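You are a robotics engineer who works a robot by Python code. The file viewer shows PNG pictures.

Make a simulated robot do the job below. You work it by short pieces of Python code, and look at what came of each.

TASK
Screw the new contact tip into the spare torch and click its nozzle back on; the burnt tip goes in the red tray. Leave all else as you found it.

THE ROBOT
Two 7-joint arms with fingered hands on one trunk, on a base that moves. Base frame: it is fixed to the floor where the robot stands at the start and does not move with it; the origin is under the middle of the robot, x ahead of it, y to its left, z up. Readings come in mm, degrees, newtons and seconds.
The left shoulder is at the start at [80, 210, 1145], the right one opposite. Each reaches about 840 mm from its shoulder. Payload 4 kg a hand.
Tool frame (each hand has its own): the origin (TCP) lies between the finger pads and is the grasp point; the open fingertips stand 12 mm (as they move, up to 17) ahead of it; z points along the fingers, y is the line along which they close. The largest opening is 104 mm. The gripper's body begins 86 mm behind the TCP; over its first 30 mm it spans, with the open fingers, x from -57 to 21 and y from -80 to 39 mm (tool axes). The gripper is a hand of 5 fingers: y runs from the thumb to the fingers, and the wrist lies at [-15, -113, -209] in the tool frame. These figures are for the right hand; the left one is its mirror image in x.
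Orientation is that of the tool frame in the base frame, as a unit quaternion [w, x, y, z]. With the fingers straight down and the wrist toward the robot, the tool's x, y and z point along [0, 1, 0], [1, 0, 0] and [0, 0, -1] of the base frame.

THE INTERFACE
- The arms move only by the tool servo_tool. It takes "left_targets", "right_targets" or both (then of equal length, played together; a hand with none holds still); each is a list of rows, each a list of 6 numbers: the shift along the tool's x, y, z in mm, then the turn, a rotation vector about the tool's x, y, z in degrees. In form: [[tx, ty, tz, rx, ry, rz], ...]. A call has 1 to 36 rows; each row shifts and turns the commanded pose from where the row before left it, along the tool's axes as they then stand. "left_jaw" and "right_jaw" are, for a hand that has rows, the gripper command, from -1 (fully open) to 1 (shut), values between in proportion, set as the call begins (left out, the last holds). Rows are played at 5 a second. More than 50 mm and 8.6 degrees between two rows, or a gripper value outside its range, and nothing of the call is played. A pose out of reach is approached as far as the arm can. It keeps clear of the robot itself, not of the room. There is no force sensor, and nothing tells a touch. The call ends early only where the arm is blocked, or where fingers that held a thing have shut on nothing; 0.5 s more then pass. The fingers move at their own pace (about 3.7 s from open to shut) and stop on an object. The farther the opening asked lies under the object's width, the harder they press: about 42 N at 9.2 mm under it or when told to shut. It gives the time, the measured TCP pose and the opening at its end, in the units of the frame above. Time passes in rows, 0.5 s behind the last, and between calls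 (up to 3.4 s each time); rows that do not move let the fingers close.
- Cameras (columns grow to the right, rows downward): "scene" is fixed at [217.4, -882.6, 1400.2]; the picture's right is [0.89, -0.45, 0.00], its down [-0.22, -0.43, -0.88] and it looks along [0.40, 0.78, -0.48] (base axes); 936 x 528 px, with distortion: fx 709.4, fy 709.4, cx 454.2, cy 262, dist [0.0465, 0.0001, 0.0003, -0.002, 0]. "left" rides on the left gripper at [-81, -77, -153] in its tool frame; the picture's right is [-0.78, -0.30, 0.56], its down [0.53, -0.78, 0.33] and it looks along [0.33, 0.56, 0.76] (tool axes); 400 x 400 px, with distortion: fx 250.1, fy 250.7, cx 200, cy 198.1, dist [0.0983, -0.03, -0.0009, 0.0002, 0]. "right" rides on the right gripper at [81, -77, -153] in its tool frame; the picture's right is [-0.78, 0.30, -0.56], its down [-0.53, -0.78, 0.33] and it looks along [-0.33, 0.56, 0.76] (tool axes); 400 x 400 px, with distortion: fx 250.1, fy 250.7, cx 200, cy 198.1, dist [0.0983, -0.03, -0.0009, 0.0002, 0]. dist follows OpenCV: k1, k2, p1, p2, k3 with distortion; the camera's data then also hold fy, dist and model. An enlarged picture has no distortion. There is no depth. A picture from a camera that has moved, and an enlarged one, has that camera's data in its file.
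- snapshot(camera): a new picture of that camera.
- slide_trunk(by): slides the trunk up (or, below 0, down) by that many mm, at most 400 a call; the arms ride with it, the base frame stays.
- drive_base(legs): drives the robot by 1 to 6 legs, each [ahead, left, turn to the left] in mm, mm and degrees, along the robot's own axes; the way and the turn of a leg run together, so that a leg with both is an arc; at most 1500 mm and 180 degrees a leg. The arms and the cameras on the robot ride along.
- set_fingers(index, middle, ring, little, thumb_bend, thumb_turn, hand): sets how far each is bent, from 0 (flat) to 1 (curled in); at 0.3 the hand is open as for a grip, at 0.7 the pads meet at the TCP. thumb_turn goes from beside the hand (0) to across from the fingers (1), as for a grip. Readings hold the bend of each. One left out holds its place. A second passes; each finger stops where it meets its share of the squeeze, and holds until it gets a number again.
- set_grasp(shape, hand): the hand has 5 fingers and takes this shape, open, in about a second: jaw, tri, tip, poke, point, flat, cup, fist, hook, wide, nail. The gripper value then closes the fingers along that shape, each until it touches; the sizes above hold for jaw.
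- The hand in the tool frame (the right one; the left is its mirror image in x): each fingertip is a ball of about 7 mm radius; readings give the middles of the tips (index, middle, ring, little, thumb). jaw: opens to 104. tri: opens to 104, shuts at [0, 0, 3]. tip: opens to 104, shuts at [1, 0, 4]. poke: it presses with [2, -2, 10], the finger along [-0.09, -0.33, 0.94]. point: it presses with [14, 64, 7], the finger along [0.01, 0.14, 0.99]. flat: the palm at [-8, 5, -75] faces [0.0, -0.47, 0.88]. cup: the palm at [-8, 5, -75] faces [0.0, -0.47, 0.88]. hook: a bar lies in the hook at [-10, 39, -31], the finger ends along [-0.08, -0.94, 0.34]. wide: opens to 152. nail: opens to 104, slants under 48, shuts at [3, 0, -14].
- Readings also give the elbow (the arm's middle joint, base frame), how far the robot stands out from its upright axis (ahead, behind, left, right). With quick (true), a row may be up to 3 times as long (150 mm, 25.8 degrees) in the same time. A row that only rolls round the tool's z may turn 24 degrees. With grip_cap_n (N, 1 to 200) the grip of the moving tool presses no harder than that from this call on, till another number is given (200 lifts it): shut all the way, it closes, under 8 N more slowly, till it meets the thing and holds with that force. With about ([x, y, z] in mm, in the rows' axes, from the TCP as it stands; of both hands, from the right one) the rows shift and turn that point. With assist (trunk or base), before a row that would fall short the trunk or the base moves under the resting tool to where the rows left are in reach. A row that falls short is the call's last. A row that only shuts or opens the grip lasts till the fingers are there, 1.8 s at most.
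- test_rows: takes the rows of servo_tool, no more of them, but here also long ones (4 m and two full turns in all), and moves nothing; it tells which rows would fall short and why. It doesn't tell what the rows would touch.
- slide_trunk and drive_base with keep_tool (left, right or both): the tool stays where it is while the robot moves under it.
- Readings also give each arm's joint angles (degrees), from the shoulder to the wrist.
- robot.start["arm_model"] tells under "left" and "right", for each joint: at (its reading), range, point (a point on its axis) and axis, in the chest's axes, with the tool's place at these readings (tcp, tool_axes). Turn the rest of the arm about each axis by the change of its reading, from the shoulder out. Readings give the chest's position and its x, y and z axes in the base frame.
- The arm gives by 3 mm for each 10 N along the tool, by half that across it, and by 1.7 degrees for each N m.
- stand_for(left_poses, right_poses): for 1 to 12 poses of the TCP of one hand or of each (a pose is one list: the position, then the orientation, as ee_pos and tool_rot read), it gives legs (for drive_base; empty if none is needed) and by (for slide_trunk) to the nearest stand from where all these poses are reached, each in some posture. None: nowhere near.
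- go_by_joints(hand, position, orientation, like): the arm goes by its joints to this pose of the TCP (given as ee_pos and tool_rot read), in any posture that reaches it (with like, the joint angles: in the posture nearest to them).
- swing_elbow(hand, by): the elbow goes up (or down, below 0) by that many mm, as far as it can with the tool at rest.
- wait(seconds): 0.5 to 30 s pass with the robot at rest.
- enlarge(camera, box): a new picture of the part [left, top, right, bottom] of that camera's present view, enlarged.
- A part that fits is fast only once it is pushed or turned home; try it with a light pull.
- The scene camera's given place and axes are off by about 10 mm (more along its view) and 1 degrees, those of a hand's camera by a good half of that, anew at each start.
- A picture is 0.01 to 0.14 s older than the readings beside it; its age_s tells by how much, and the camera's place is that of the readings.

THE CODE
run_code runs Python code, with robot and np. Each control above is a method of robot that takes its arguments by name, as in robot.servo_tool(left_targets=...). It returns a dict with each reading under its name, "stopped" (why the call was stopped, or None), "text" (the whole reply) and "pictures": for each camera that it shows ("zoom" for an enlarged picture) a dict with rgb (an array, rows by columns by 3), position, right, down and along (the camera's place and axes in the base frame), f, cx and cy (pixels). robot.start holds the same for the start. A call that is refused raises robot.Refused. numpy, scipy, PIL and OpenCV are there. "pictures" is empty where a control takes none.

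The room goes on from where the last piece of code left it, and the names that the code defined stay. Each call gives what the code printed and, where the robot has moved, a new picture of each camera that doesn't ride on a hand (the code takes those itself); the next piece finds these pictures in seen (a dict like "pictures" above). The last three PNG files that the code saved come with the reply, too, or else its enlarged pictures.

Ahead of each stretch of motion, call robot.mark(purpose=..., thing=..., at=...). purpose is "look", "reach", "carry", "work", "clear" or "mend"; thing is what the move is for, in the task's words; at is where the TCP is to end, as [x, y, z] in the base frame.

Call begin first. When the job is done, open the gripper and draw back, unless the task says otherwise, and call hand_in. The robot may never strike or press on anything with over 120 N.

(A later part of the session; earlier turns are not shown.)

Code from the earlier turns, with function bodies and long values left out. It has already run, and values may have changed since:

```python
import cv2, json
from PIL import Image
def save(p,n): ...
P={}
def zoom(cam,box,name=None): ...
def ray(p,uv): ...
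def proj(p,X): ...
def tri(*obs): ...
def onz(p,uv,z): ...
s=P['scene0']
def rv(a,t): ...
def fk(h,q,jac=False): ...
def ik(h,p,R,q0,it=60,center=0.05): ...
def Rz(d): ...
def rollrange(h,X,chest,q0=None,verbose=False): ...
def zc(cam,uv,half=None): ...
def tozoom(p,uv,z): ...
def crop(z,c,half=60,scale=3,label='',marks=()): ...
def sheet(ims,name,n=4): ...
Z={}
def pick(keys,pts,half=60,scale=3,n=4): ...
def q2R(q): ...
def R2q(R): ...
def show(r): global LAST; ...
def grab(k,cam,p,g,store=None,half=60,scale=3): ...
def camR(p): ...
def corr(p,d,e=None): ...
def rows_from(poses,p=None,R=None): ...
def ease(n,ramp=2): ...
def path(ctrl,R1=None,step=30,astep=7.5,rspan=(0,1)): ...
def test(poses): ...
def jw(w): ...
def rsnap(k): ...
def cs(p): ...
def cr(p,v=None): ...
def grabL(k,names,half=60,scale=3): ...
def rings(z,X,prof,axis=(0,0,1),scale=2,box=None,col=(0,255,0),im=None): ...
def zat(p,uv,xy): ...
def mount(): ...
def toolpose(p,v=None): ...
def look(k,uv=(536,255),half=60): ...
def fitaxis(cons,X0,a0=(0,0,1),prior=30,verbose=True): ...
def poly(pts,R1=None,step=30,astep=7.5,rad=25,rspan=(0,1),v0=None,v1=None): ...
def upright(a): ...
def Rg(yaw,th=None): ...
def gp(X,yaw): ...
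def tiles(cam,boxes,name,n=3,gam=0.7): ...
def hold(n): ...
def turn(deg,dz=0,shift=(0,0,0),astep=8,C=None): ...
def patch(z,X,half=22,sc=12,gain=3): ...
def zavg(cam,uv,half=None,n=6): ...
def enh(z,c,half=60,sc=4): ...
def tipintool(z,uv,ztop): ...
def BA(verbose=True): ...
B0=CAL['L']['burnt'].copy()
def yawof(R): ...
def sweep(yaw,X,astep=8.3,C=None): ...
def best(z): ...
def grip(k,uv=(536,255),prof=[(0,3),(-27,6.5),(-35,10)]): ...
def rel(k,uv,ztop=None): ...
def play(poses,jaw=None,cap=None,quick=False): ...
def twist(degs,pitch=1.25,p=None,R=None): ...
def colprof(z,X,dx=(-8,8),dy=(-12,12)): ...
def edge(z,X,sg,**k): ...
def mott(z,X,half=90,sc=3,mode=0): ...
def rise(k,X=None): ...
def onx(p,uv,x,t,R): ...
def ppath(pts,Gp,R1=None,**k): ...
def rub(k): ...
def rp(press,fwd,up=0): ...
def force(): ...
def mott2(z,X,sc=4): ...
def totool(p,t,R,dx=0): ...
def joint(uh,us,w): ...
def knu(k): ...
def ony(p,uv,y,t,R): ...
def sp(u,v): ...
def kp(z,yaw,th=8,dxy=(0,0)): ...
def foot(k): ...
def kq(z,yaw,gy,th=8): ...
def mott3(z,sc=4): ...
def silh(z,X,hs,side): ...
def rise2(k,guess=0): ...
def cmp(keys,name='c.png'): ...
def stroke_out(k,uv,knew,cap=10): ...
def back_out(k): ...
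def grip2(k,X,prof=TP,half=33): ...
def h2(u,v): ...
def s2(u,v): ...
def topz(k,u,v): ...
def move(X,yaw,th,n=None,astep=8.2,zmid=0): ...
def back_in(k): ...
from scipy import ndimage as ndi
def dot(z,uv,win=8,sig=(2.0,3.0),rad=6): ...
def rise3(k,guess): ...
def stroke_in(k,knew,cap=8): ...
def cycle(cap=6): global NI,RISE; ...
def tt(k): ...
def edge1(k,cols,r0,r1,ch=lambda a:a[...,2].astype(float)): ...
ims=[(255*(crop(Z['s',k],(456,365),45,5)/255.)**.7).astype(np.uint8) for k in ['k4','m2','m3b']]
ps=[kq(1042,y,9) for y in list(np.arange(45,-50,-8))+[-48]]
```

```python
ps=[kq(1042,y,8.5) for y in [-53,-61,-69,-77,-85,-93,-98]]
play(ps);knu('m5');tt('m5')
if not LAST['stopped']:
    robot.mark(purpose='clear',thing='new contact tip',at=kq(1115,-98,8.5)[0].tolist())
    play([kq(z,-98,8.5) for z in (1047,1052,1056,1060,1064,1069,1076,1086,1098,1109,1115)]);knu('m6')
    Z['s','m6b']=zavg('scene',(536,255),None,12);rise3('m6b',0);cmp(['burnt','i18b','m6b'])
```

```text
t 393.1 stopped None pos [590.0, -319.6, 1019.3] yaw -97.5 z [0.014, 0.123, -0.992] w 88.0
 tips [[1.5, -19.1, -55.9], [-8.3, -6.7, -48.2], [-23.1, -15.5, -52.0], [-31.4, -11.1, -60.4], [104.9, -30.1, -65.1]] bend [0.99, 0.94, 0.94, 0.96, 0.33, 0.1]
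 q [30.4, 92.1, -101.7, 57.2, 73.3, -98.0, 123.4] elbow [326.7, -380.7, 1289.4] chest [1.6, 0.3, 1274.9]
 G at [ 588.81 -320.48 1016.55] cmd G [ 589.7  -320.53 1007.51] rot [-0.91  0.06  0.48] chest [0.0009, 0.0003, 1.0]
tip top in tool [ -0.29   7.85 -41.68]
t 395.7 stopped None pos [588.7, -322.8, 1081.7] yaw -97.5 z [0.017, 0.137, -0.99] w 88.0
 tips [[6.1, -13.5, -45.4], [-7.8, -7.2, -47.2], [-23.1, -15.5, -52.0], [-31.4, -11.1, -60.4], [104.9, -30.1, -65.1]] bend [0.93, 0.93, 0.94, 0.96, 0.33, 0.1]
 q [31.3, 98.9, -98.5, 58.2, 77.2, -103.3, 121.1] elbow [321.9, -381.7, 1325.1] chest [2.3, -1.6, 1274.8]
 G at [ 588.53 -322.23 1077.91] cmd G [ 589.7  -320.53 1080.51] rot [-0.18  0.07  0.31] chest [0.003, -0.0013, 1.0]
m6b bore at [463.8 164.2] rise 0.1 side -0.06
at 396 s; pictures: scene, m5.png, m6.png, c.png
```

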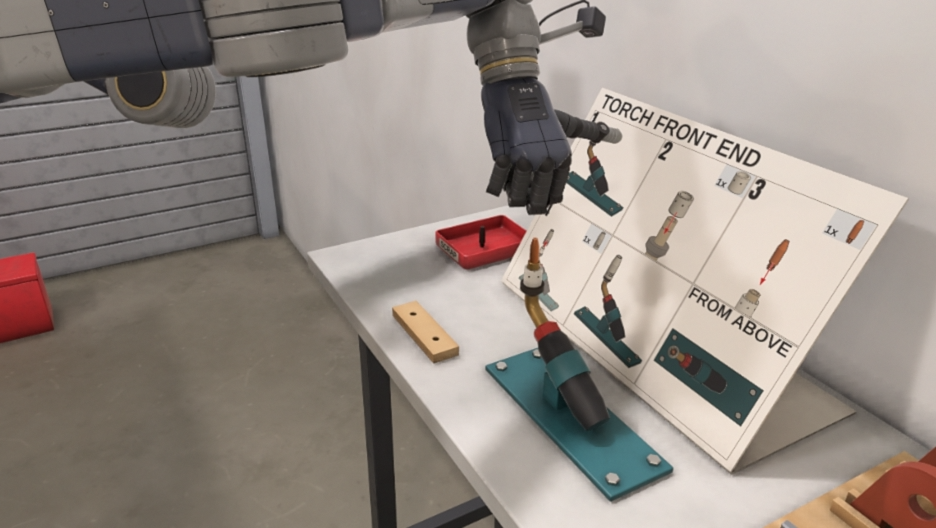

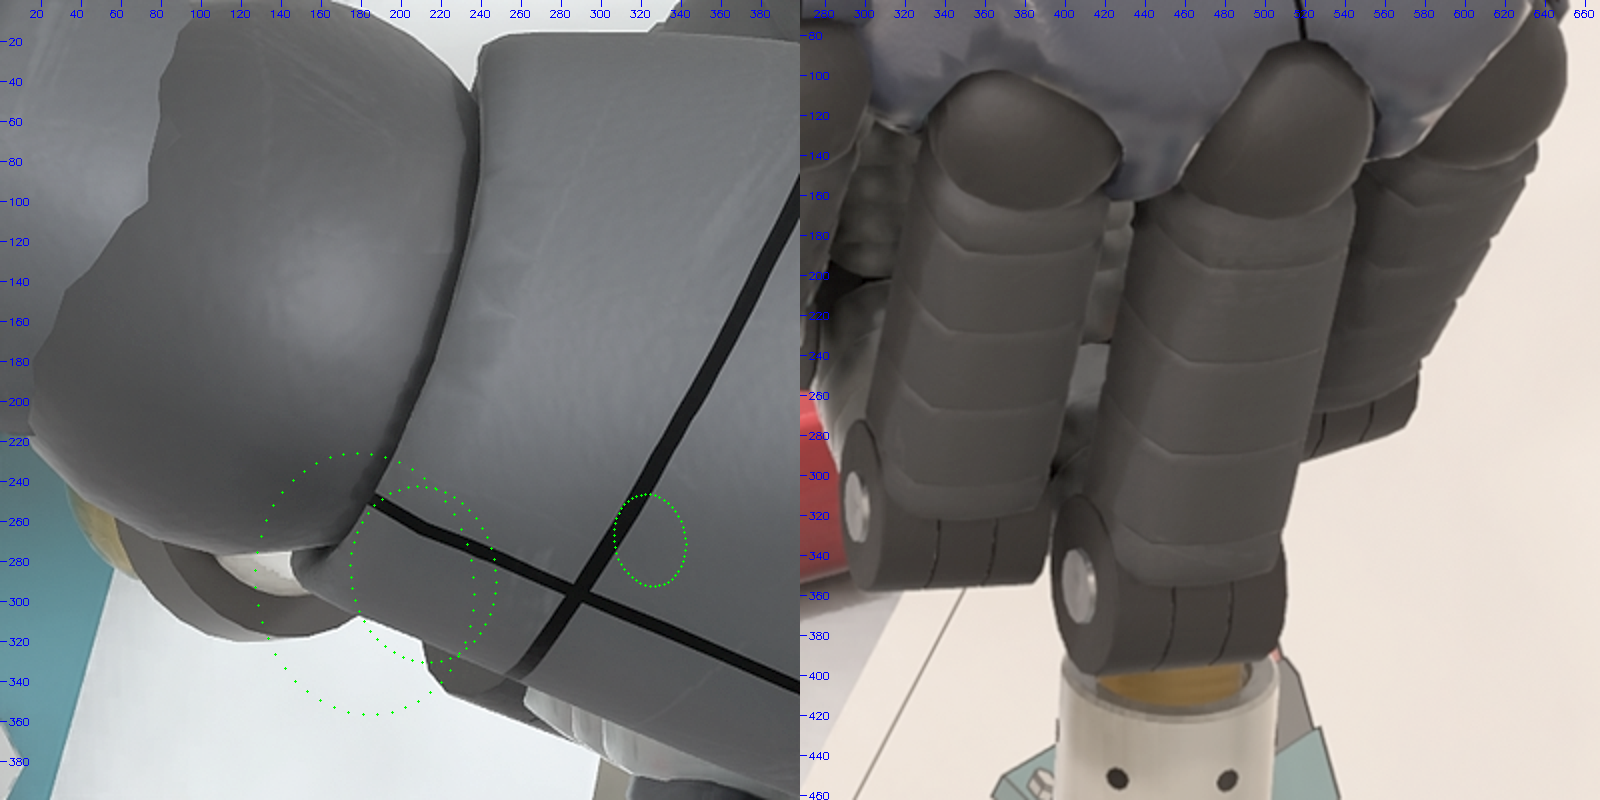

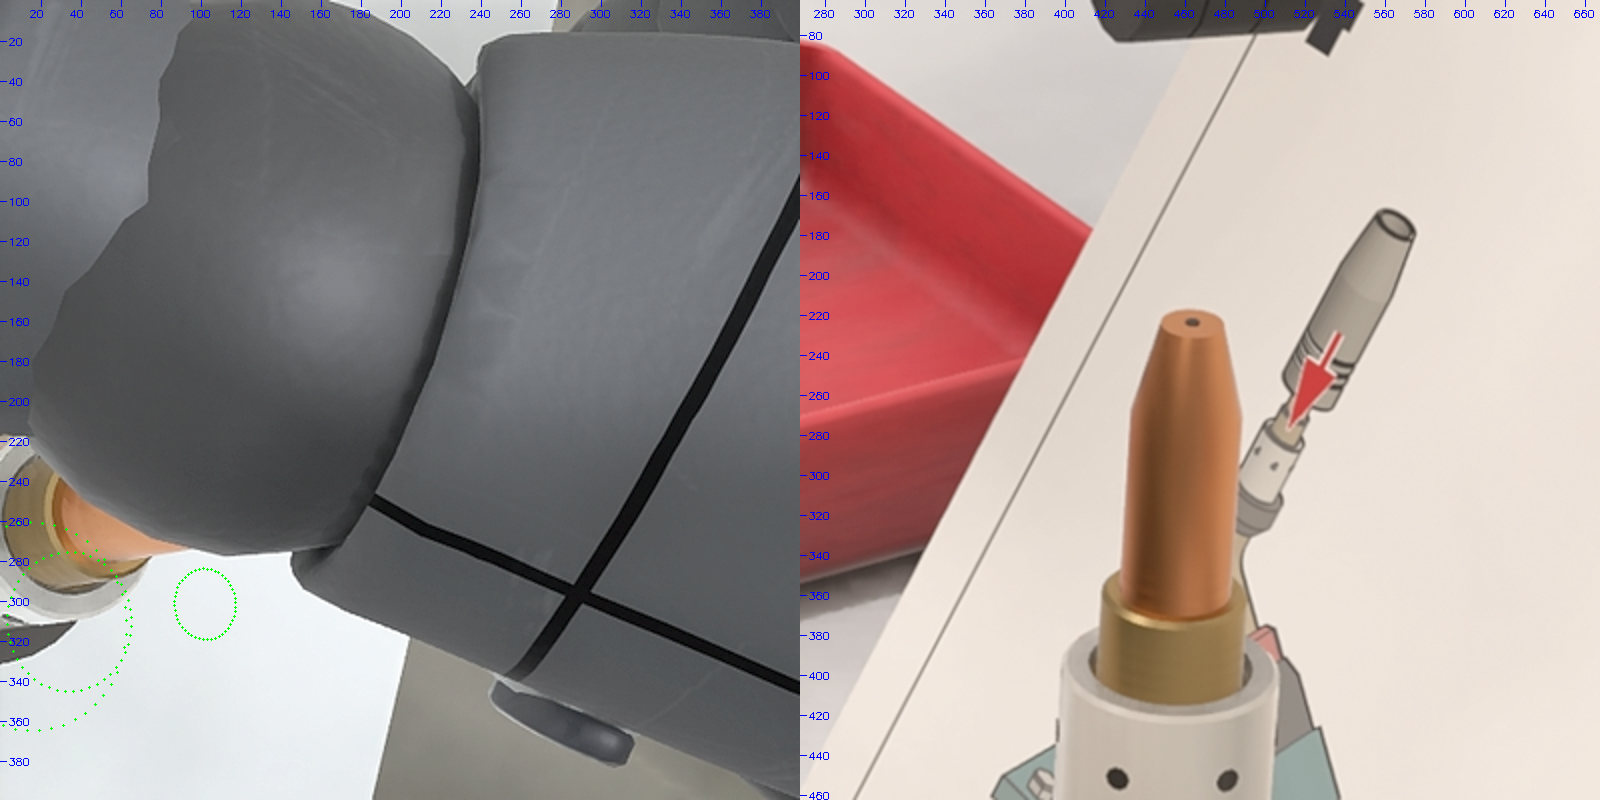

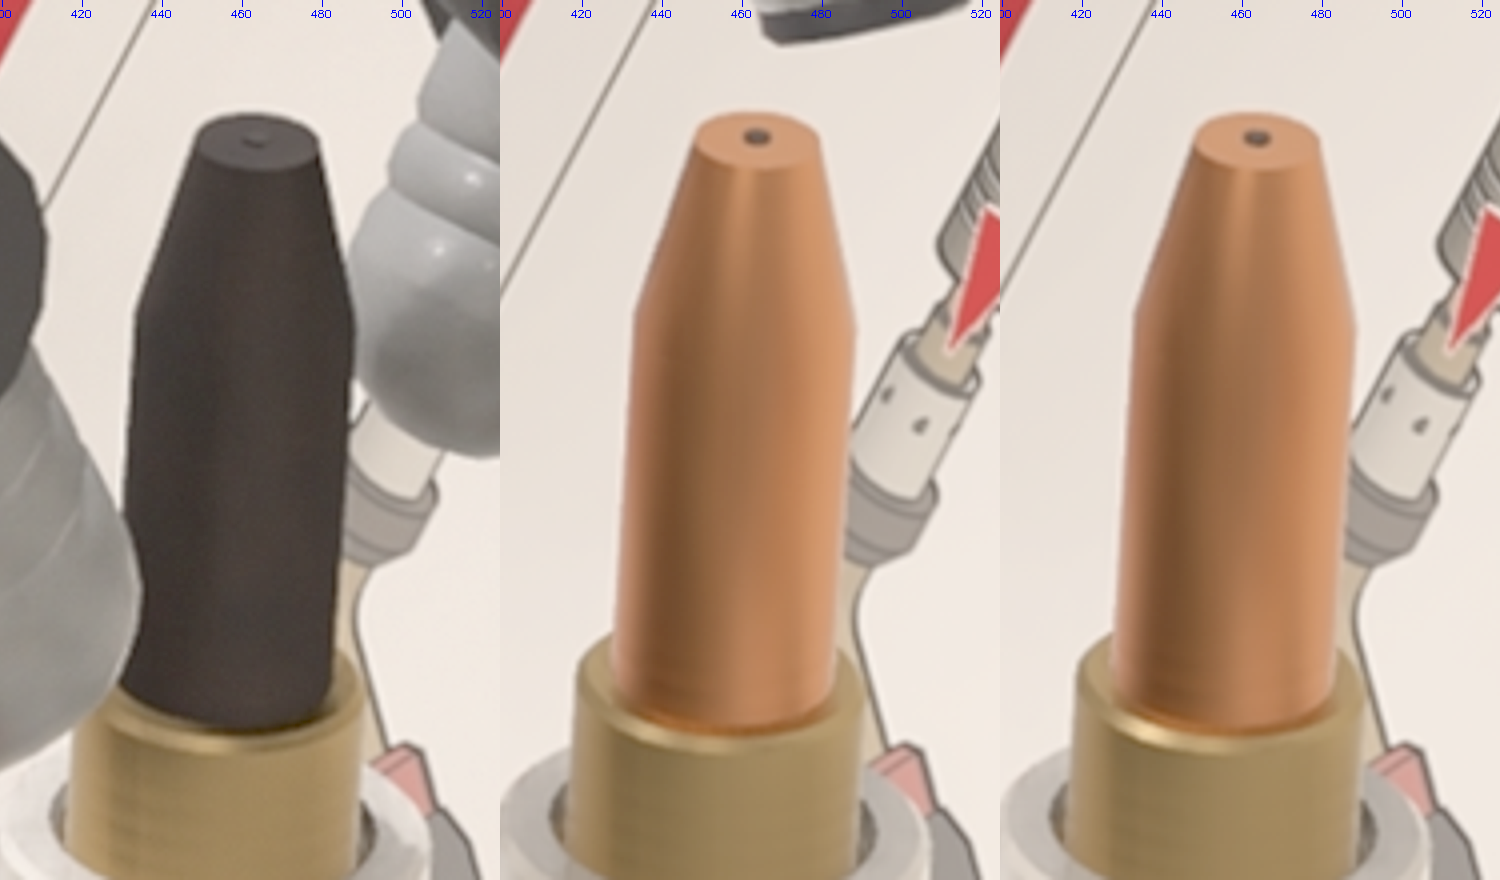

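```python
def topedge(k,gam,c=2):
    a=(Z['s',k]['rgb'][150:162,458:470,c].astype(float)/255)**gam
    hi=a[0:3].mean(0);lo=a[-2:].mean(0);return 150+((a-lo)/(hi-lo)).sum(0).mean()
def conew(k,gam,c=2):
    im=(Z['s',k]['rgb'][...,c].astype(float)/255)**gam;out=[]
    for rows,x0 in [(range(172,202),lambda v:448.3-(v-164)*.345),(range(215,250),lambda v:433.5-(v-208)*.05)]:
        e=[]
        for v in rows:
            u=int(round(x0(v)));a=im[v,u-6:u+6];hi=a[:3].mean();lo=a[-3:].mean();e.append(u-6+((a-lo)/(hi-lo)).sum()-x0(v))
        out.append(np.mean(e))
    return np.round(out,2),round((out[0]-out[1])/.295/5.05,3)
for gam in (1,2.2):
    for k in ['burnt0','burnt','i18b','m6b']:
        if abs(Z['s',k]['cx']-Z['s','m6b']['cx'])+abs(Z['s',k]['cy']-Z['s','m6b']['cy'])<.01: print(gam,k,round(topedge(k,gam),2),conew(k,gam))
for k in ['m2','m3b','m6']:
    a=Z['s',k]['rgb'][220:229,463:467,0].astype(float).mean(1);w=np.clip(a[-1]-a-10,0,None);print(k,(w*np.arange(9)).sum()/w.sum())
```

```text
1 burnt 158.4 (array([ 0.34, -0.08]), np.float64(0.281))
1 i18b 158.02 (array([0.46, 0.25]), np.float64(0.145))
1 m6b 158.23 (array([0.49, 0.26]), np.float64(0.157))
2.2 burnt 158.22 (array([ 0.1 , -0.26]), np.float64(0.241))
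2.2 i18b 157.86 (array([ 0.09, -0.21]), np.float64(0.202))
2.2 m6b 158.06 (array([ 0.12, -0.19]), np.float64(0.206))
m2 3.4260869565217393
m3b 3.806640625
m6 3.786613651424785
at 396 s; pictures: none, as the robot has not moved
```

```python
def rimedge(k,gam,c):
    im=(Z['s',k]['rgb'].astype(float)/255)**gam;a=im[168:176,456:471][...,c].sum(-1)
    hi=a[0:2].mean(0);lo=a[-2:].mean(0);return 168+((a-lo).sum(0)*(hi-lo)).sum()/((hi-lo)**2).sum()
for k in ['burnt','i18b','m6b']:
    print(k,[round(rimedge(k,g,[0,1,2]),2) for g in (1,2.2)],np.round(Z['s',k]['rgb'][156:176,462:466].astype(float).mean((1,2))).astype(int).tolist())
print([(k,Z['s',k]['cx'],Z['s',k]['cy'],Z['s',k]['f']) for k in ['burnt0','burnt','k0','k1','m6','m6b']])
```

```text
burnt [np.float64(172.17), np.float64(172.11)] [219, 196, 101, 42, 51, 51, 51, 56, 56, 41, 34, 46, 50, 49, 50, 50, 35, 24, 24, 24]
i18b [np.float64(171.69), np.float64(171.67)] [209, 189, 138, 120, 127, 121, 87, 59, 50, 54, 96, 126, 125, 124, 125, 120, 104, 95, 95, 94]
m6b [np.float64(171.95), np.float64(171.93)] [209, 196, 143, 121, 126, 127, 103, 67, 55, 51, 83, 124, 128, 124, 126, 124, 109, 96, 96, 95]
[('burnt0', -20.6, 262.8, 4241.4), ('burnt', -20.1, 304.6, 4237.4), ('k0', 296.0, 495.5, 2667.0), ('k1', 223.4, 665.8, 3113.6), ('m6', -20.1, 364.2, 4237.4), ('m6b', -20.1, 304.6, 4237.4)]
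at 396 s; pictures: none, as the robot has not moved
```

```python
def edges(z,X,gam=1.6,c=2):
    "outward offsets (mm) of the seen outline from the model: top arc, front rim, left/right cone, left/right body"
    zz=cs(z);im=(z['rgb'].astype(float)/255)**gam;o=zz['position'];v=X-o;dist=np.linalg.norm(v);v[2]=0;v/=np.linalg.norm(v);u=np.array([v[1],-v[0],0]);up=np.array([0,0,1.])
    def one(P0,P1,Pin,ch):
        q0,q1,qi=proj(zz,P0),proj(zz,P1),proj(zz,Pin);t=(q1-q0)/np.linalg.norm(q1-q0);n=np.array([t[1],-t[0]]);n*=np.sign(n@(q0-qi))
        s_=np.arange(-3.5,3.51,.1);a=ndi.map_coordinates(im[...,ch],[q0[1]+s_*n[1],q0[0]+s_*n[0]],order=1)
        lo=a[:10].mean();hi=a[-10:].mean();e=3.55-((a-lo)/(hi-lo)).sum()*.1
        return e*dist/zz['f'],abs(hi-lo)
    def ring(h,r,a): return X+up*h+r*(u*np.sin(a)+v*np.cos(a))
    out=[]
    for aa,ch in [(np.radians(np.linspace(-50,50,40)),c),(np.radians(np.linspace(140,220,40)),1)]:
        E=np.array([one(ring(0,3,a),ring(0,3,a+.01),X,ch) for a in aa]);out.append(np.average(E[:,0],weights=E[:,1]**2))
    for hs_,rf in [(np.linspace(-2,-8,30),lambda h:3-h*2/9),(np.linspace(-11,-18,30),lambda h:5)]:
        for sd in (-1,1):
            E=np.array([one(ring(h,rf(h),sd*np.pi/2),ring(h-.1,rf(h-.1),sd*np.pi/2),X+up*h,c) for h in hs_]);out.append(np.median(E[:,0]))
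    return np.array(out)
np.set_printoptions(precision=3)
for k in ['r6','burnt0','r8','burnt','g24','f0','f9','k0','k1','k2','k3','i18b','m6','m6b']:
    try: e=edges(Z['s',k],B0);print(k,e,'h by top face',round((e[0]-e[1])/2/.89,3),'by cone',round(((e[2]+e[3])-(e[4]+e[5]))/2*4.5,3))
    except Exception as ex: print(k,ex)
for du,dv,h in [(0,1,None),(1,3,None),(2,-2,46),(0,5,50),(0,0,70)]:
    e=edges(zavg('scene',(536+du,250+dv),h,3),B0);print('now',e,'h by top face',round((e[0]-e[1])/2/.89,3),'by cone',round(((e[2]+e[3])-(e[4]+e[5]))/2*4.5,3))
for k in ['u23','n5']:
    e=edges(Z['s',k],B0+[0,0,5]);print(k,e,'h by top face',round((e[0]-e[1])/2/.89,3))
np.set_printoptions(precision=2)
```

```text
code138:7: RuntimeWarning: invalid value encountered in divide
  lo=a[:10].mean();hi=a[-10:].mean();e=3.55-((a-lo)/(hi-lo)).sum()*.1
r6 Weights sum to zero, can't be normalized
burnt0 [-0.136  0.006 -0.027 -0.142  0.055 -0.066] h by top face -0.08 by cone -0.356
r8 [ 0.037  0.016 -0.027 -0.195  0.047 -0.118] h by top face 0.012 by cone -0.339
burnt [-0.126 -0.094 -0.051 -0.178  0.022 -0.092] h by top face -0.018 by cone -0.358
g24 [-0.127 -0.09  -0.047 -0.159  0.027 -0.062] h by top face -0.021 by cone -0.384
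f0 [-0.19  -0.039 -0.047 -0.28   0.057 -0.175] h by top face -0.085 by cone -0.473
f9 [-0.066 -0.183 -0.056 -0.096 -0.114  0.314] h by top face 0.066 by cone -0.79
k0 [-0.189 -0.069 -0.024 -0.27   0.044 -0.189] h by top face -0.067 by cone -0.333
k1 Weights sum to zero, can't be normalized
k2 Weights sum to zero, can't be normalized
k3 Weights sum to zero, can't be normalized
i18b [-0.057 -0.131 -0.051 -0.163 -0.001 -0.102] h by top face 0.042 by cone -0.249
m6 [-0.111 -0.067 -0.046 -0.163 -0.007 -0.097] h by top face -0.025 by cone -0.237
m6b [-0.094 -0.081 -0.053 -0.166 -0.003 -0.099] h by top face -0.007 by cone -0.265
now [-0.099 -0.057 -0.042 -0.169 -0.006 -0.103] h by top face -0.024 by cone -0.231
now [-0.117 -0.042 -0.045 -0.177  0.014 -0.102] h by top face -0.042 by cone -0.3
now [-0.117 -0.051 -0.042 -0.19  -0.005 -0.124] h by top face -0.037 by cone -0.232
now [-0.117 -0.057 -0.029 -0.206  0.019 -0.129] h by top face -0.034 by cone -0.28
now [-0.119 -0.026 -0.04  -0.27   0.041 -0.227] h by top face -0.052 by cone -0.277
u23 [-0.064 -0.081 -0.031  0.117  0.046  0.338] h by top face 0.009
n5 [-0.068 -0.137 -0.123  0.036 -0.153 -0.127] h by top face 0.039
at 396 s; pictures: 1056_zoom.png, 1057_zoom.png, 1058_zoom.png
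```

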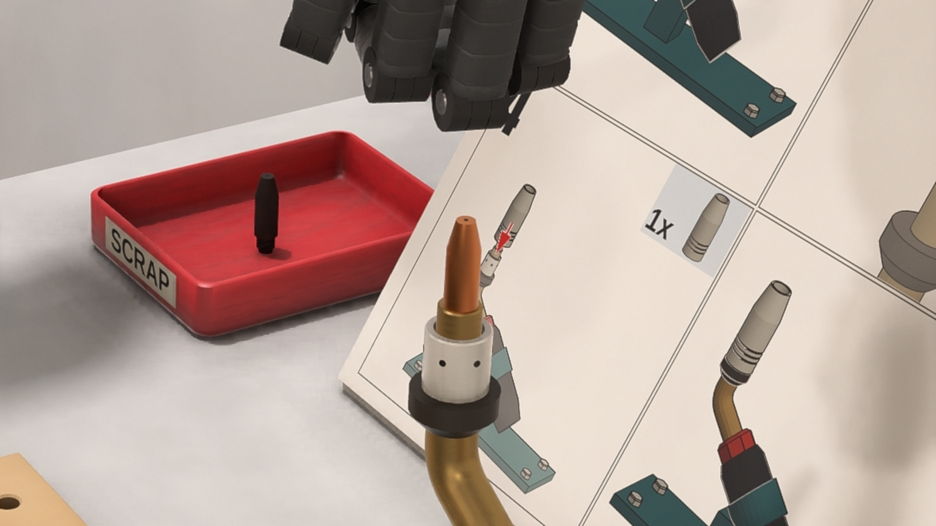

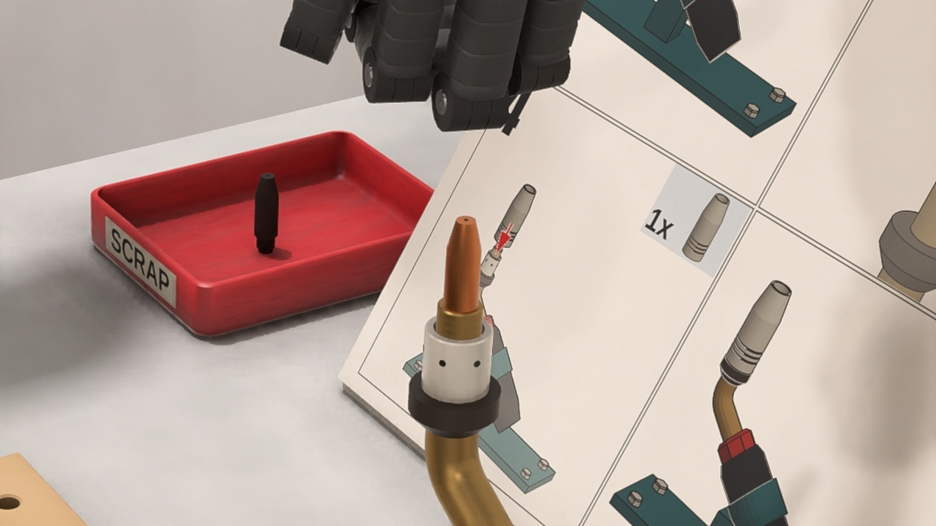

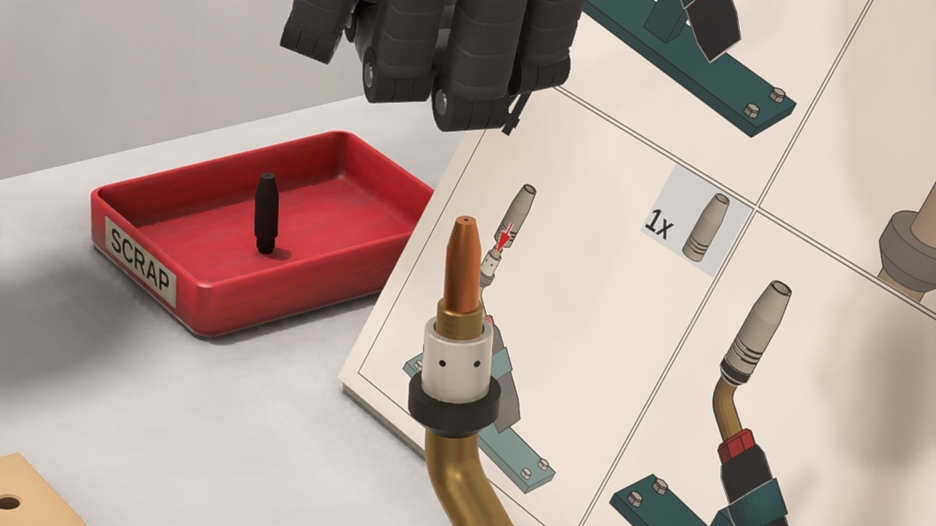

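```python
print(LAST['text'])
pl=robot.snapshot(camera='left')['pictures']['left'];pr=robot.snapshot(camera='right')['pictures']['right']
Image.fromarray(np.hstack([pl['rgb'],pr['rgb']])).resize((1600,800),Image.LANCZOS).save('c.png')
print([k for k in P.keys()])
```

```text
time: 395.7
left_ee_pos: [519.8, 29.3, 1237.1]
left_tool_rot: [-0.001, 0.708, 0.706, 0.001]
left_width: 103.7
left_shape: jaw
left_bend: [0.3, 0.3, 0.3, 0.3, 0.3, 0.97]
left_fingertips: [[-6.7, 58.3, 2.6], [11.3, 59.7, 4.1], [28.3, 59.4, -0.2], [42.7, 57.5, -19.6], [0.4, -59.5, 1.9]]
left_joint angles: [-44.1, 74.5, 22.5, 88.9, -45.0, -115.5, -5.8]
left_elbow: [278.2, 6.7, 1176.2]
right_ee_pos: [588.7, -322.8, 1081.7]
right_tool_rot: [-0.069, 0.995, -0.065, 0.004]
right_width: 88.0
right_shape: fingers
right_bend: [0.93, 0.93, 0.94, 0.96, 0.33, 0.1]
right_fingertips: [[6.1, -13.5, -45.4], [-7.8, -7.2, -47.2], [-23.1, -15.5, -52.0], [-31.4, -11.1, -60.4], [104.9, -30.1, -65.1]]
right_joint angles: [31.3, 98.9, -98.5, 58.2, 77.2, -103.3, 121.1]
right_elbow: [321.9, -381.7, 1325.1]
right joints allow a turn about the tool's z of: [40.0, -200.0]
trunk travel left (down, up): [-650.0, 190.0]
robot x, y, heading: [2.0, 1.2, -0.5]
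stands out: [709.0, 270.0, 300.0, 451.0]
chest position: [2.3, -1.6, 1274.8]
chest axes: [[1.0, -0.0035, -0.003], [0.0035, 1.0, 0.0013], [0.003, -0.0013, 1.0]]
['left0', 'right0', 'r_noz', 'r_tip', 's_tip', 'scene0', 's_noz', 's_plate', 'r_plate', 'l_tray', 's_tray', 'l_card', 'r1', 'r2', 'r3', 'r4', 'r5', 'r6', 'l6', 'a', 'b', 's6', 'r7', 'c', 'r8', 'g0', 'g1', 'g2', 'g3', 'g4', 'g5', 'g6', 'g7', 'g8', 'g9', 'g10', 'g11', 'g12', 'g13', 'g14', 'g15', 'g16', 'g17', 'g18', 'g19', 'g20', 'g21', 'g22', 'g23', 'g24', 'f0', 'f1', 'f2', 'f3', 'f4', 'f5', 'f6', 'f7', 'f8', 'f9', 'k0', 'k1', 'k2', 'k3', 'k4', 'k5', 'k6', 'k7', 'k8', 'u1', 'u2', 'u3', 'u4', 'u5', 'u6', 'u7', 'u8', 'u9', 'u10', 'u11', 'u12', 'u13', 'u14', 'u15', 'u16', 'u17', 'u18', 'u19', 'u20', 'u21', 'u22', 'u23', 'u24', 't0', 't1', 'n0', 'n1', 'n2', 'n3', 'n4', 'n5', 'n6', 'i0', 'i1', 'i2', 'i3', 'i4', 'i5', 'i6', 'i7', 'i8', 'i9', 'i10', 'i11', 'i12', 'i13', 'i14', 'i15', 'i16', 'i17', 'i18', 'm0', 'm1', 'm2', 'm3', 'm4', 'm5', 'm6']
at 396 s; pictures: c.png
```

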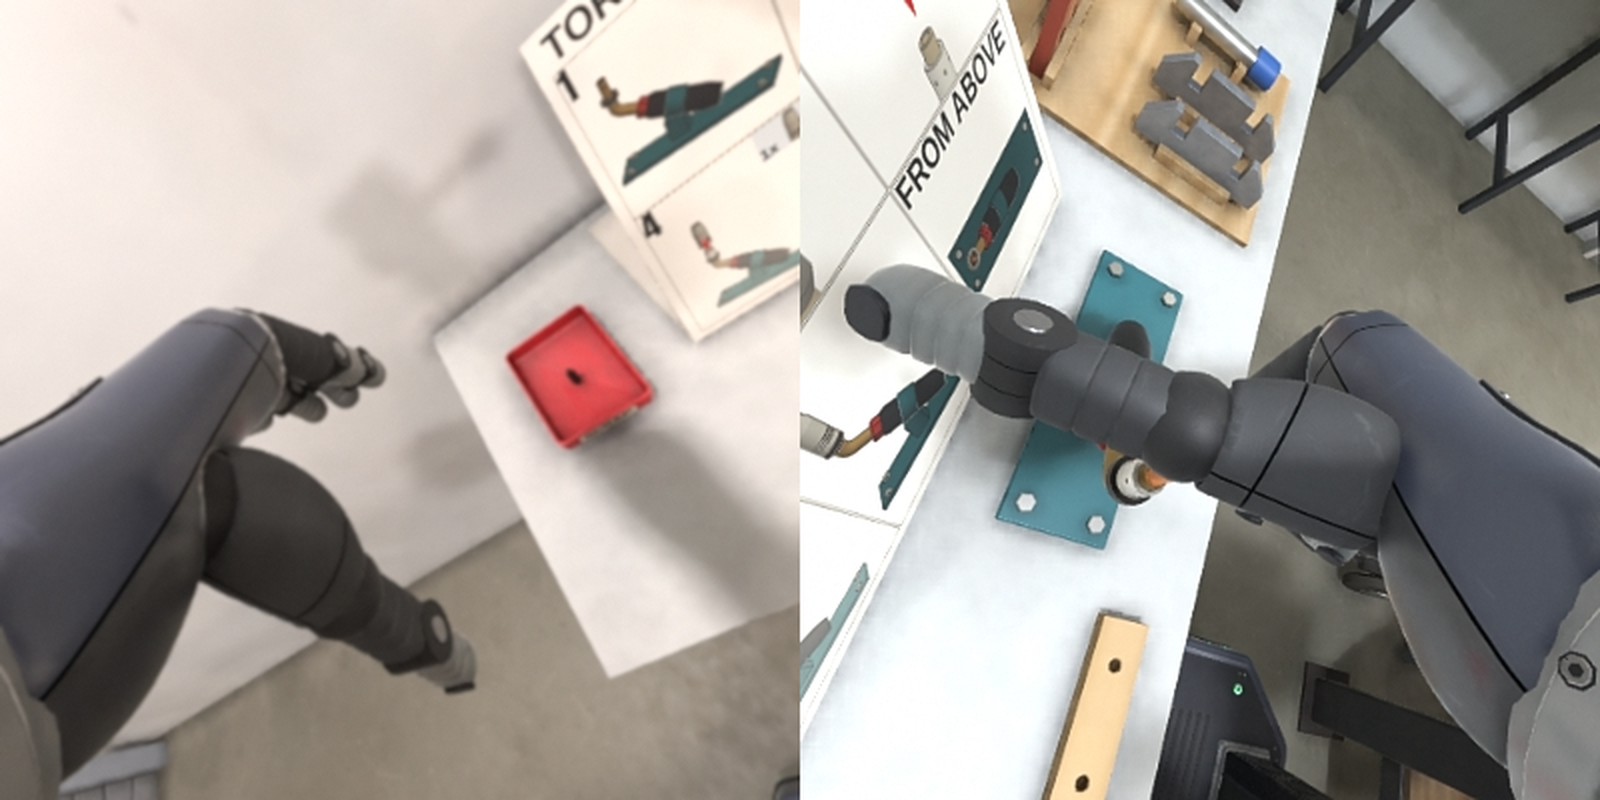

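```python
tiles('right',[[180,300,280,400],[200,230,300,330],[225,70,325,170],[300,100,400,200],[110,10,240,140],[260,0,380,120]],'c.png',n=3,gam=.55)
for uv in [(198,318),(225,330),(244,365),(251,332),(249,364),(283,296),(262,45),(331,106),(334,68)]: print(uv,onz(cr(pr),uv,0),onz(cr(pr),uv,250))
```

```text
(198, 318) [-101.08 -247.27    0.  ] [  55.4  -252.65  250.  ]
(225, 330) [-287.71 -229.45    0.  ] [ -94.   -238.38  250.  ]
(244, 365) [-457.84  -95.21    0.  ] [-230.21 -130.91  250.  ]
(251, 332) [-472.82 -257.98    0.  ] [-242.2  -261.22  250.  ]
(249, 364) [-492.15 -105.25    0.  ] [-257.68 -138.95  250.  ]
(283, 296) [-695.31 -515.9     0.  ] [-420.32 -467.71  250.  ]
(262, 45) [  -59.74 -2394.27     0.  ] [   88.5  -1971.47   250.  ]
(331, 106) [ -998.2 -2418.7     0. ] [ -662.8  -1991.03   250.  ]
(334, 68) [ -977.26 -2929.3      0.  ] [ -646.04 -2399.8    250.  ]
at 396 s; pictures: c.png
```

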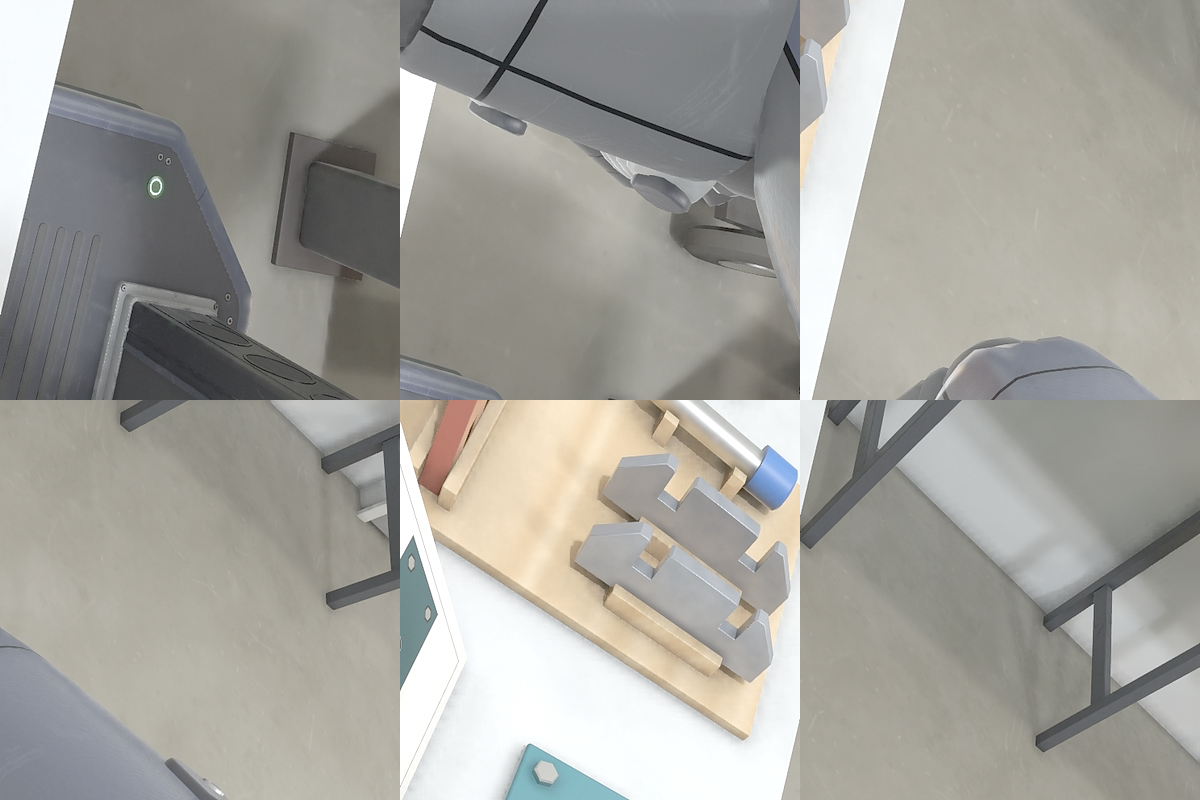

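```python
from matplotlib.path import Path as MP
```

```text
Traceback (most recent call last):
  File "code141", line 1, in <module>
    from matplotlib.path import Path as MP
ModuleNotFoundError: No module named 'matplotlib'
at 396 s; pictures: none, as the robot has not moved
```

```python
HM=np.zeros((400,400),np.uint8);cv2.fillPoly(HM,[np.array([(185,230),(200,180),(260,155),(300,155),(400,230),(400,400),(355,400),(290,290),(230,315),(180,285)])],1)
t_m,Rm,_=mount()
def camof(p,R):
    Rc=R@Rm
    return p+R@t_m,Rc
print(Rm)
gx,gy=np.meshgrid(np.arange(0,871,30),np.arange(-1000,401,30));FP=np.c_[gx.ravel(),gy.ravel(),np.zeros(gx.size)+12];FP=FP[~((FP[:,0]<270)&(abs(FP[:,1])<270))]
def cover(p,R):
    o,Rc=camof(p,R);c=(FP-o)@Rc;u=200+255*c[:,0]/c[:,2];v=198+255*c[:,1]/c[:,2]
    ok=(c[:,2]>0)&(u>0)&(u<399)&(v>0)&(v<399);ok[ok]=HM[v[ok].astype(int),u[ok].astype(int)]==0
    for zz in (881,800):
        if o[2]>zz:
            q=o+(FP-o)*((zz-o[2])/(12-o[2]));ok&=~((q[:,0]>447)&(q[:,1]<80))
    return ok
res=[]
for yaw in (-97,-80,-60,-45,-30,0):
  for th in (8,20,-5):
    for X in ([330,-400,1000],[330,-520,1000],[330,-300,1000],[330,-450,900]):
        res.append((round(cover(np.array(X,float),Rg(yaw,th)).mean(),2),yaw,th,X))
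for r in sorted(res,reverse=True)[:12]:print(r)
```

```text
[[-0.78 -0.54 -0.33]
 [ 0.3  -0.78  0.56]
 [-0.56  0.33  0.76]]
(np.float64(0.65), 0, 8, [330, -300, 1000])
(np.float64(0.63), 0, 20, [330, -450, 900])
(np.float64(0.63), 0, 8, [330, -400, 1000])
(np.float64(0.63), 0, 8, [330, -450, 900])
(np.float64(0.58), 0, 8, [330, -520, 1000])
(np.float64(0.56), 0, 20, [330, -400, 1000])
(np.float64(0.56), 0, 20, [330, -520, 1000])
(np.float64(0.56), 0, -5, [330, -300, 1000])
(np.float64(0.55), 0, 20, [330, -300, 1000])
(np.float64(0.54), -30, 8, [330, -450, 900])
(np.float64(0.53), -30, -5, [330, -300, 1000])
(np.float64(0.53), -97, 20, [330, -300, 1000])
at 396 s; pictures: none, as the robot has not moved
```

```python
ps=poly([[520,-360,1115],[335,-470,1060],[330,-480,900]],Rg(0,5),step=30,rad=[40,80],rspan=(0,.8))
print(len(ps));test(ps)
robot.mark(purpose='mend',thing='nozzle',at=[330,-480,900])
r=robot.set_grasp(shape='tri',hand='right');show(r)
play(ps,jaw=jw(40));p=rsnap('z0')
```

```text
19
every row is in reach
right fingertips at the last pose, as now bent (base frame): [[320.0, -477.0, 945.0], [327.0, -490.0, 946.0], [320.0, -505.0, 952.0], [325.0, -513.0, 960.0], [306.0, -377.0, 966.0]]
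t 396.6 stopped None pos [588.7, -322.8, 1081.6] yaw -97.5 z [0.017, 0.137, -0.99] w 103.0
 tips [[9.1, 56.1, 3.9], [-8.7, 58.6, 4.1], [-25.2, -7.8, -55.6], [-36.0, -8.7, -62.1], [5.0, -59.7, 2.2]] bend [0.32, 0.3, 0.95, 0.96, 0.33, 0.95]
 q [31.3, 98.9, -98.5, 58.2, 77.2, -103.3, 121.1] elbow [321.9, -381.7, 1325.1] chest [2.5, -1.5, 1274.8]
t 402.0 stopped None pos [330.7, -481.7, 898.8] yaw 0.3 z [-0.085, 0.003, -0.996] w 41.1
 tips [[9.1, 27.2, 3.8], [-9.0, 26.8, 3.9], [-25.0, -7.5, -55.0], [-36.5, -7.6, -61.0], [0.0, -28.0, 2.8]] bend [0.55, 0.55, 0.95, 0.96, 0.53, 1.0]
 q [104.1, 22.0, -53.6, 98.8, 41.4, -87.9, -42.0] elbow [36.6, -303.3, 995.0] chest [2.0, -2.1, 1275.3]
cam in tool [  81.94  -76.11 -154.26] vs cmd [  79.5   -76.04 -153.16]
at 402 s; pictures: scene, right.png
```

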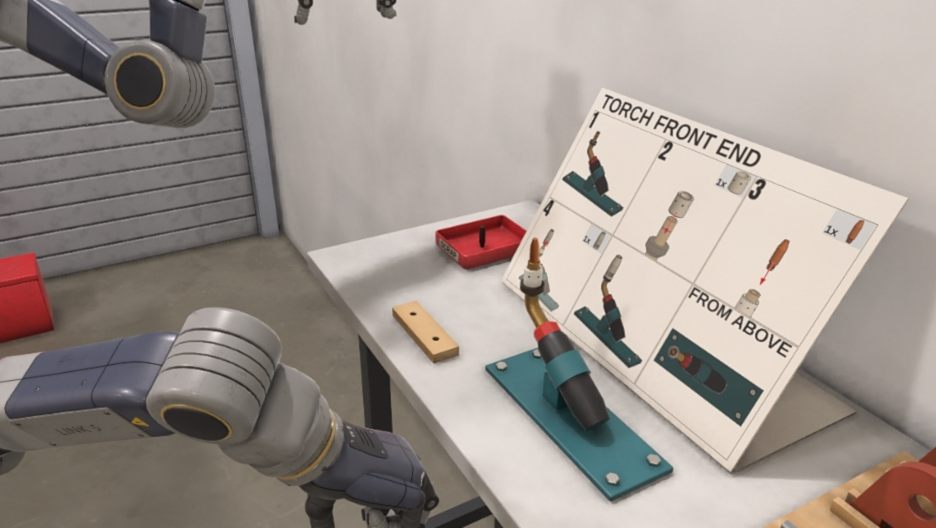

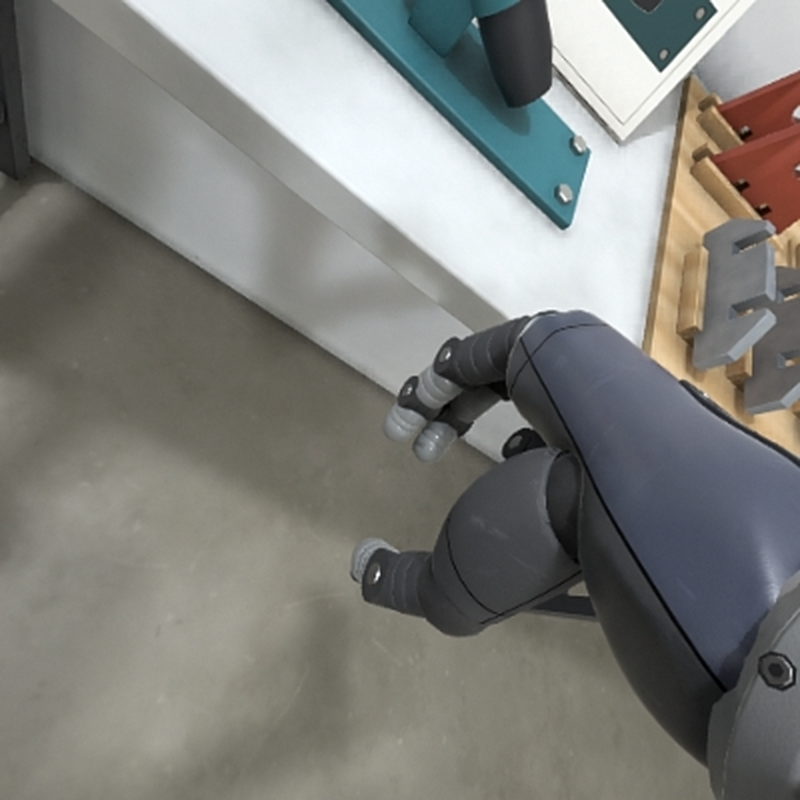

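```python
def projN(p,X):
    d=X-p['position'];c=np.c_[d@p['right'],d@p['down'],d@p['along']];ok=c[:,2]>1;z=np.where(ok,c[:,2],1);x=c[:,0]/z;y=c[:,1]/z;r2=x*x+y*y
    if 'dist' in p and p['dist'] is not None:
        k=p['dist'];f=1+k[0]*r2+k[1]*r2*r2;x,y=x*f,y*f;ok&=r2<1.6
    return p['cx']+p['f']*x,p['cy']+p.get('fy',p['f'])*y,ok
def topdown(p,mask=None,xr=(-900,1000),yr=(-1800,1400),res=4,z=5,gain=True):
    xs=np.arange(xr[1],xr[0],-res);ys=np.arange(yr[1],yr[0],-res);Y,X=np.meshgrid(ys,xs);Q=np.c_[X.ravel(),Y.ravel(),np.full(X.size,z)].astype(float)
    u,v,ok=projN(p,Q);H,W=p['rgb'].shape[:2];ok&=(u>0)&(u<W-1)&(v>0)&(v<H-1)
    if mask is not None: ok[ok]=mask[v[ok].astype(int),u[ok].astype(int)]==0
    o=p['position']
    for zz in (881,845):
        if o[2]>zz:
            q=o+(Q-o)*((zz-o[2])/(z-o[2]));ok&=~((q[:,0]>445)&(q[:,1]<82))
    im=cv2.remap(p['rgb'],u.reshape(X.shape).astype(np.float32),v.reshape(X.shape).astype(np.float32),cv2.INTER_LINEAR)
    return im,ok.reshape(X.shape)
def mosaic(lst,name='c.png',**k):
    M=None
    for p,m in lst:
        im,ok=topdown(p,m,**k)
        if M is None:M=np.zeros_like(im);M[:]=(60,0,90);done=np.zeros_like(ok)
        M[ok&~done]=im[ok&~done];done|=ok
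    xr=k.get('xr',(-900,1000));yr=k.get('yr',(-1800,1400));res=k.get('res',4)
    M=cv2.resize(M,None,fx=2,fy=2,interpolation=cv2.INTER_CUBIC)
    for x in range(-3000,3000,200):
        if xr[0]<x<xr[1]:cv2.putText(M,str(x),(0,int((xr[1]-x)/res*2)+4),0,.4,(255,255,0))
    for y in range(-3000,3000,200):
        if yr[0]<y<yr[1]:cv2.putText(M,str(y),(int((yr[1]-y)/res*2)-12,12),0,.4,(255,255,0))
    Image.fromarray(M).save(name)
HL=HM[:,::-1].copy();cv2.fillPoly(HL,[np.array([(150,240),(245,320),(240,355),(150,320)])],1)
HM2=HM.copy();cv2.fillPoly(HM2,[np.array([(170,265),(230,265),(230,320),(170,305)])],1)
VIEWS=[(cr(P['z0']),HM2),(cs(P['scene0']) if 'rgb' in P['scene0'] else cs(s),None),(pl,HL),(cr(pr),HM),(cr(P['n0']),HM2),(cr(P['t0']),HM),(cr(P['u24']),HM),(cr(P['m2']),HM),(cr(P['k4']),HM),(cr(P['right0']),HM2),(cr(P['u20']),HM2)]
mosaic(VIEWS)
tiles('right',[[0,50,130,180],[100,120,230,250],[0,170,130,300],[0,270,130,400],[120,270,250,400],[240,270,370,400]],'d.png',n=3,gam=.6)
```

```text
at 402 s; pictures: c.png, d.png
```

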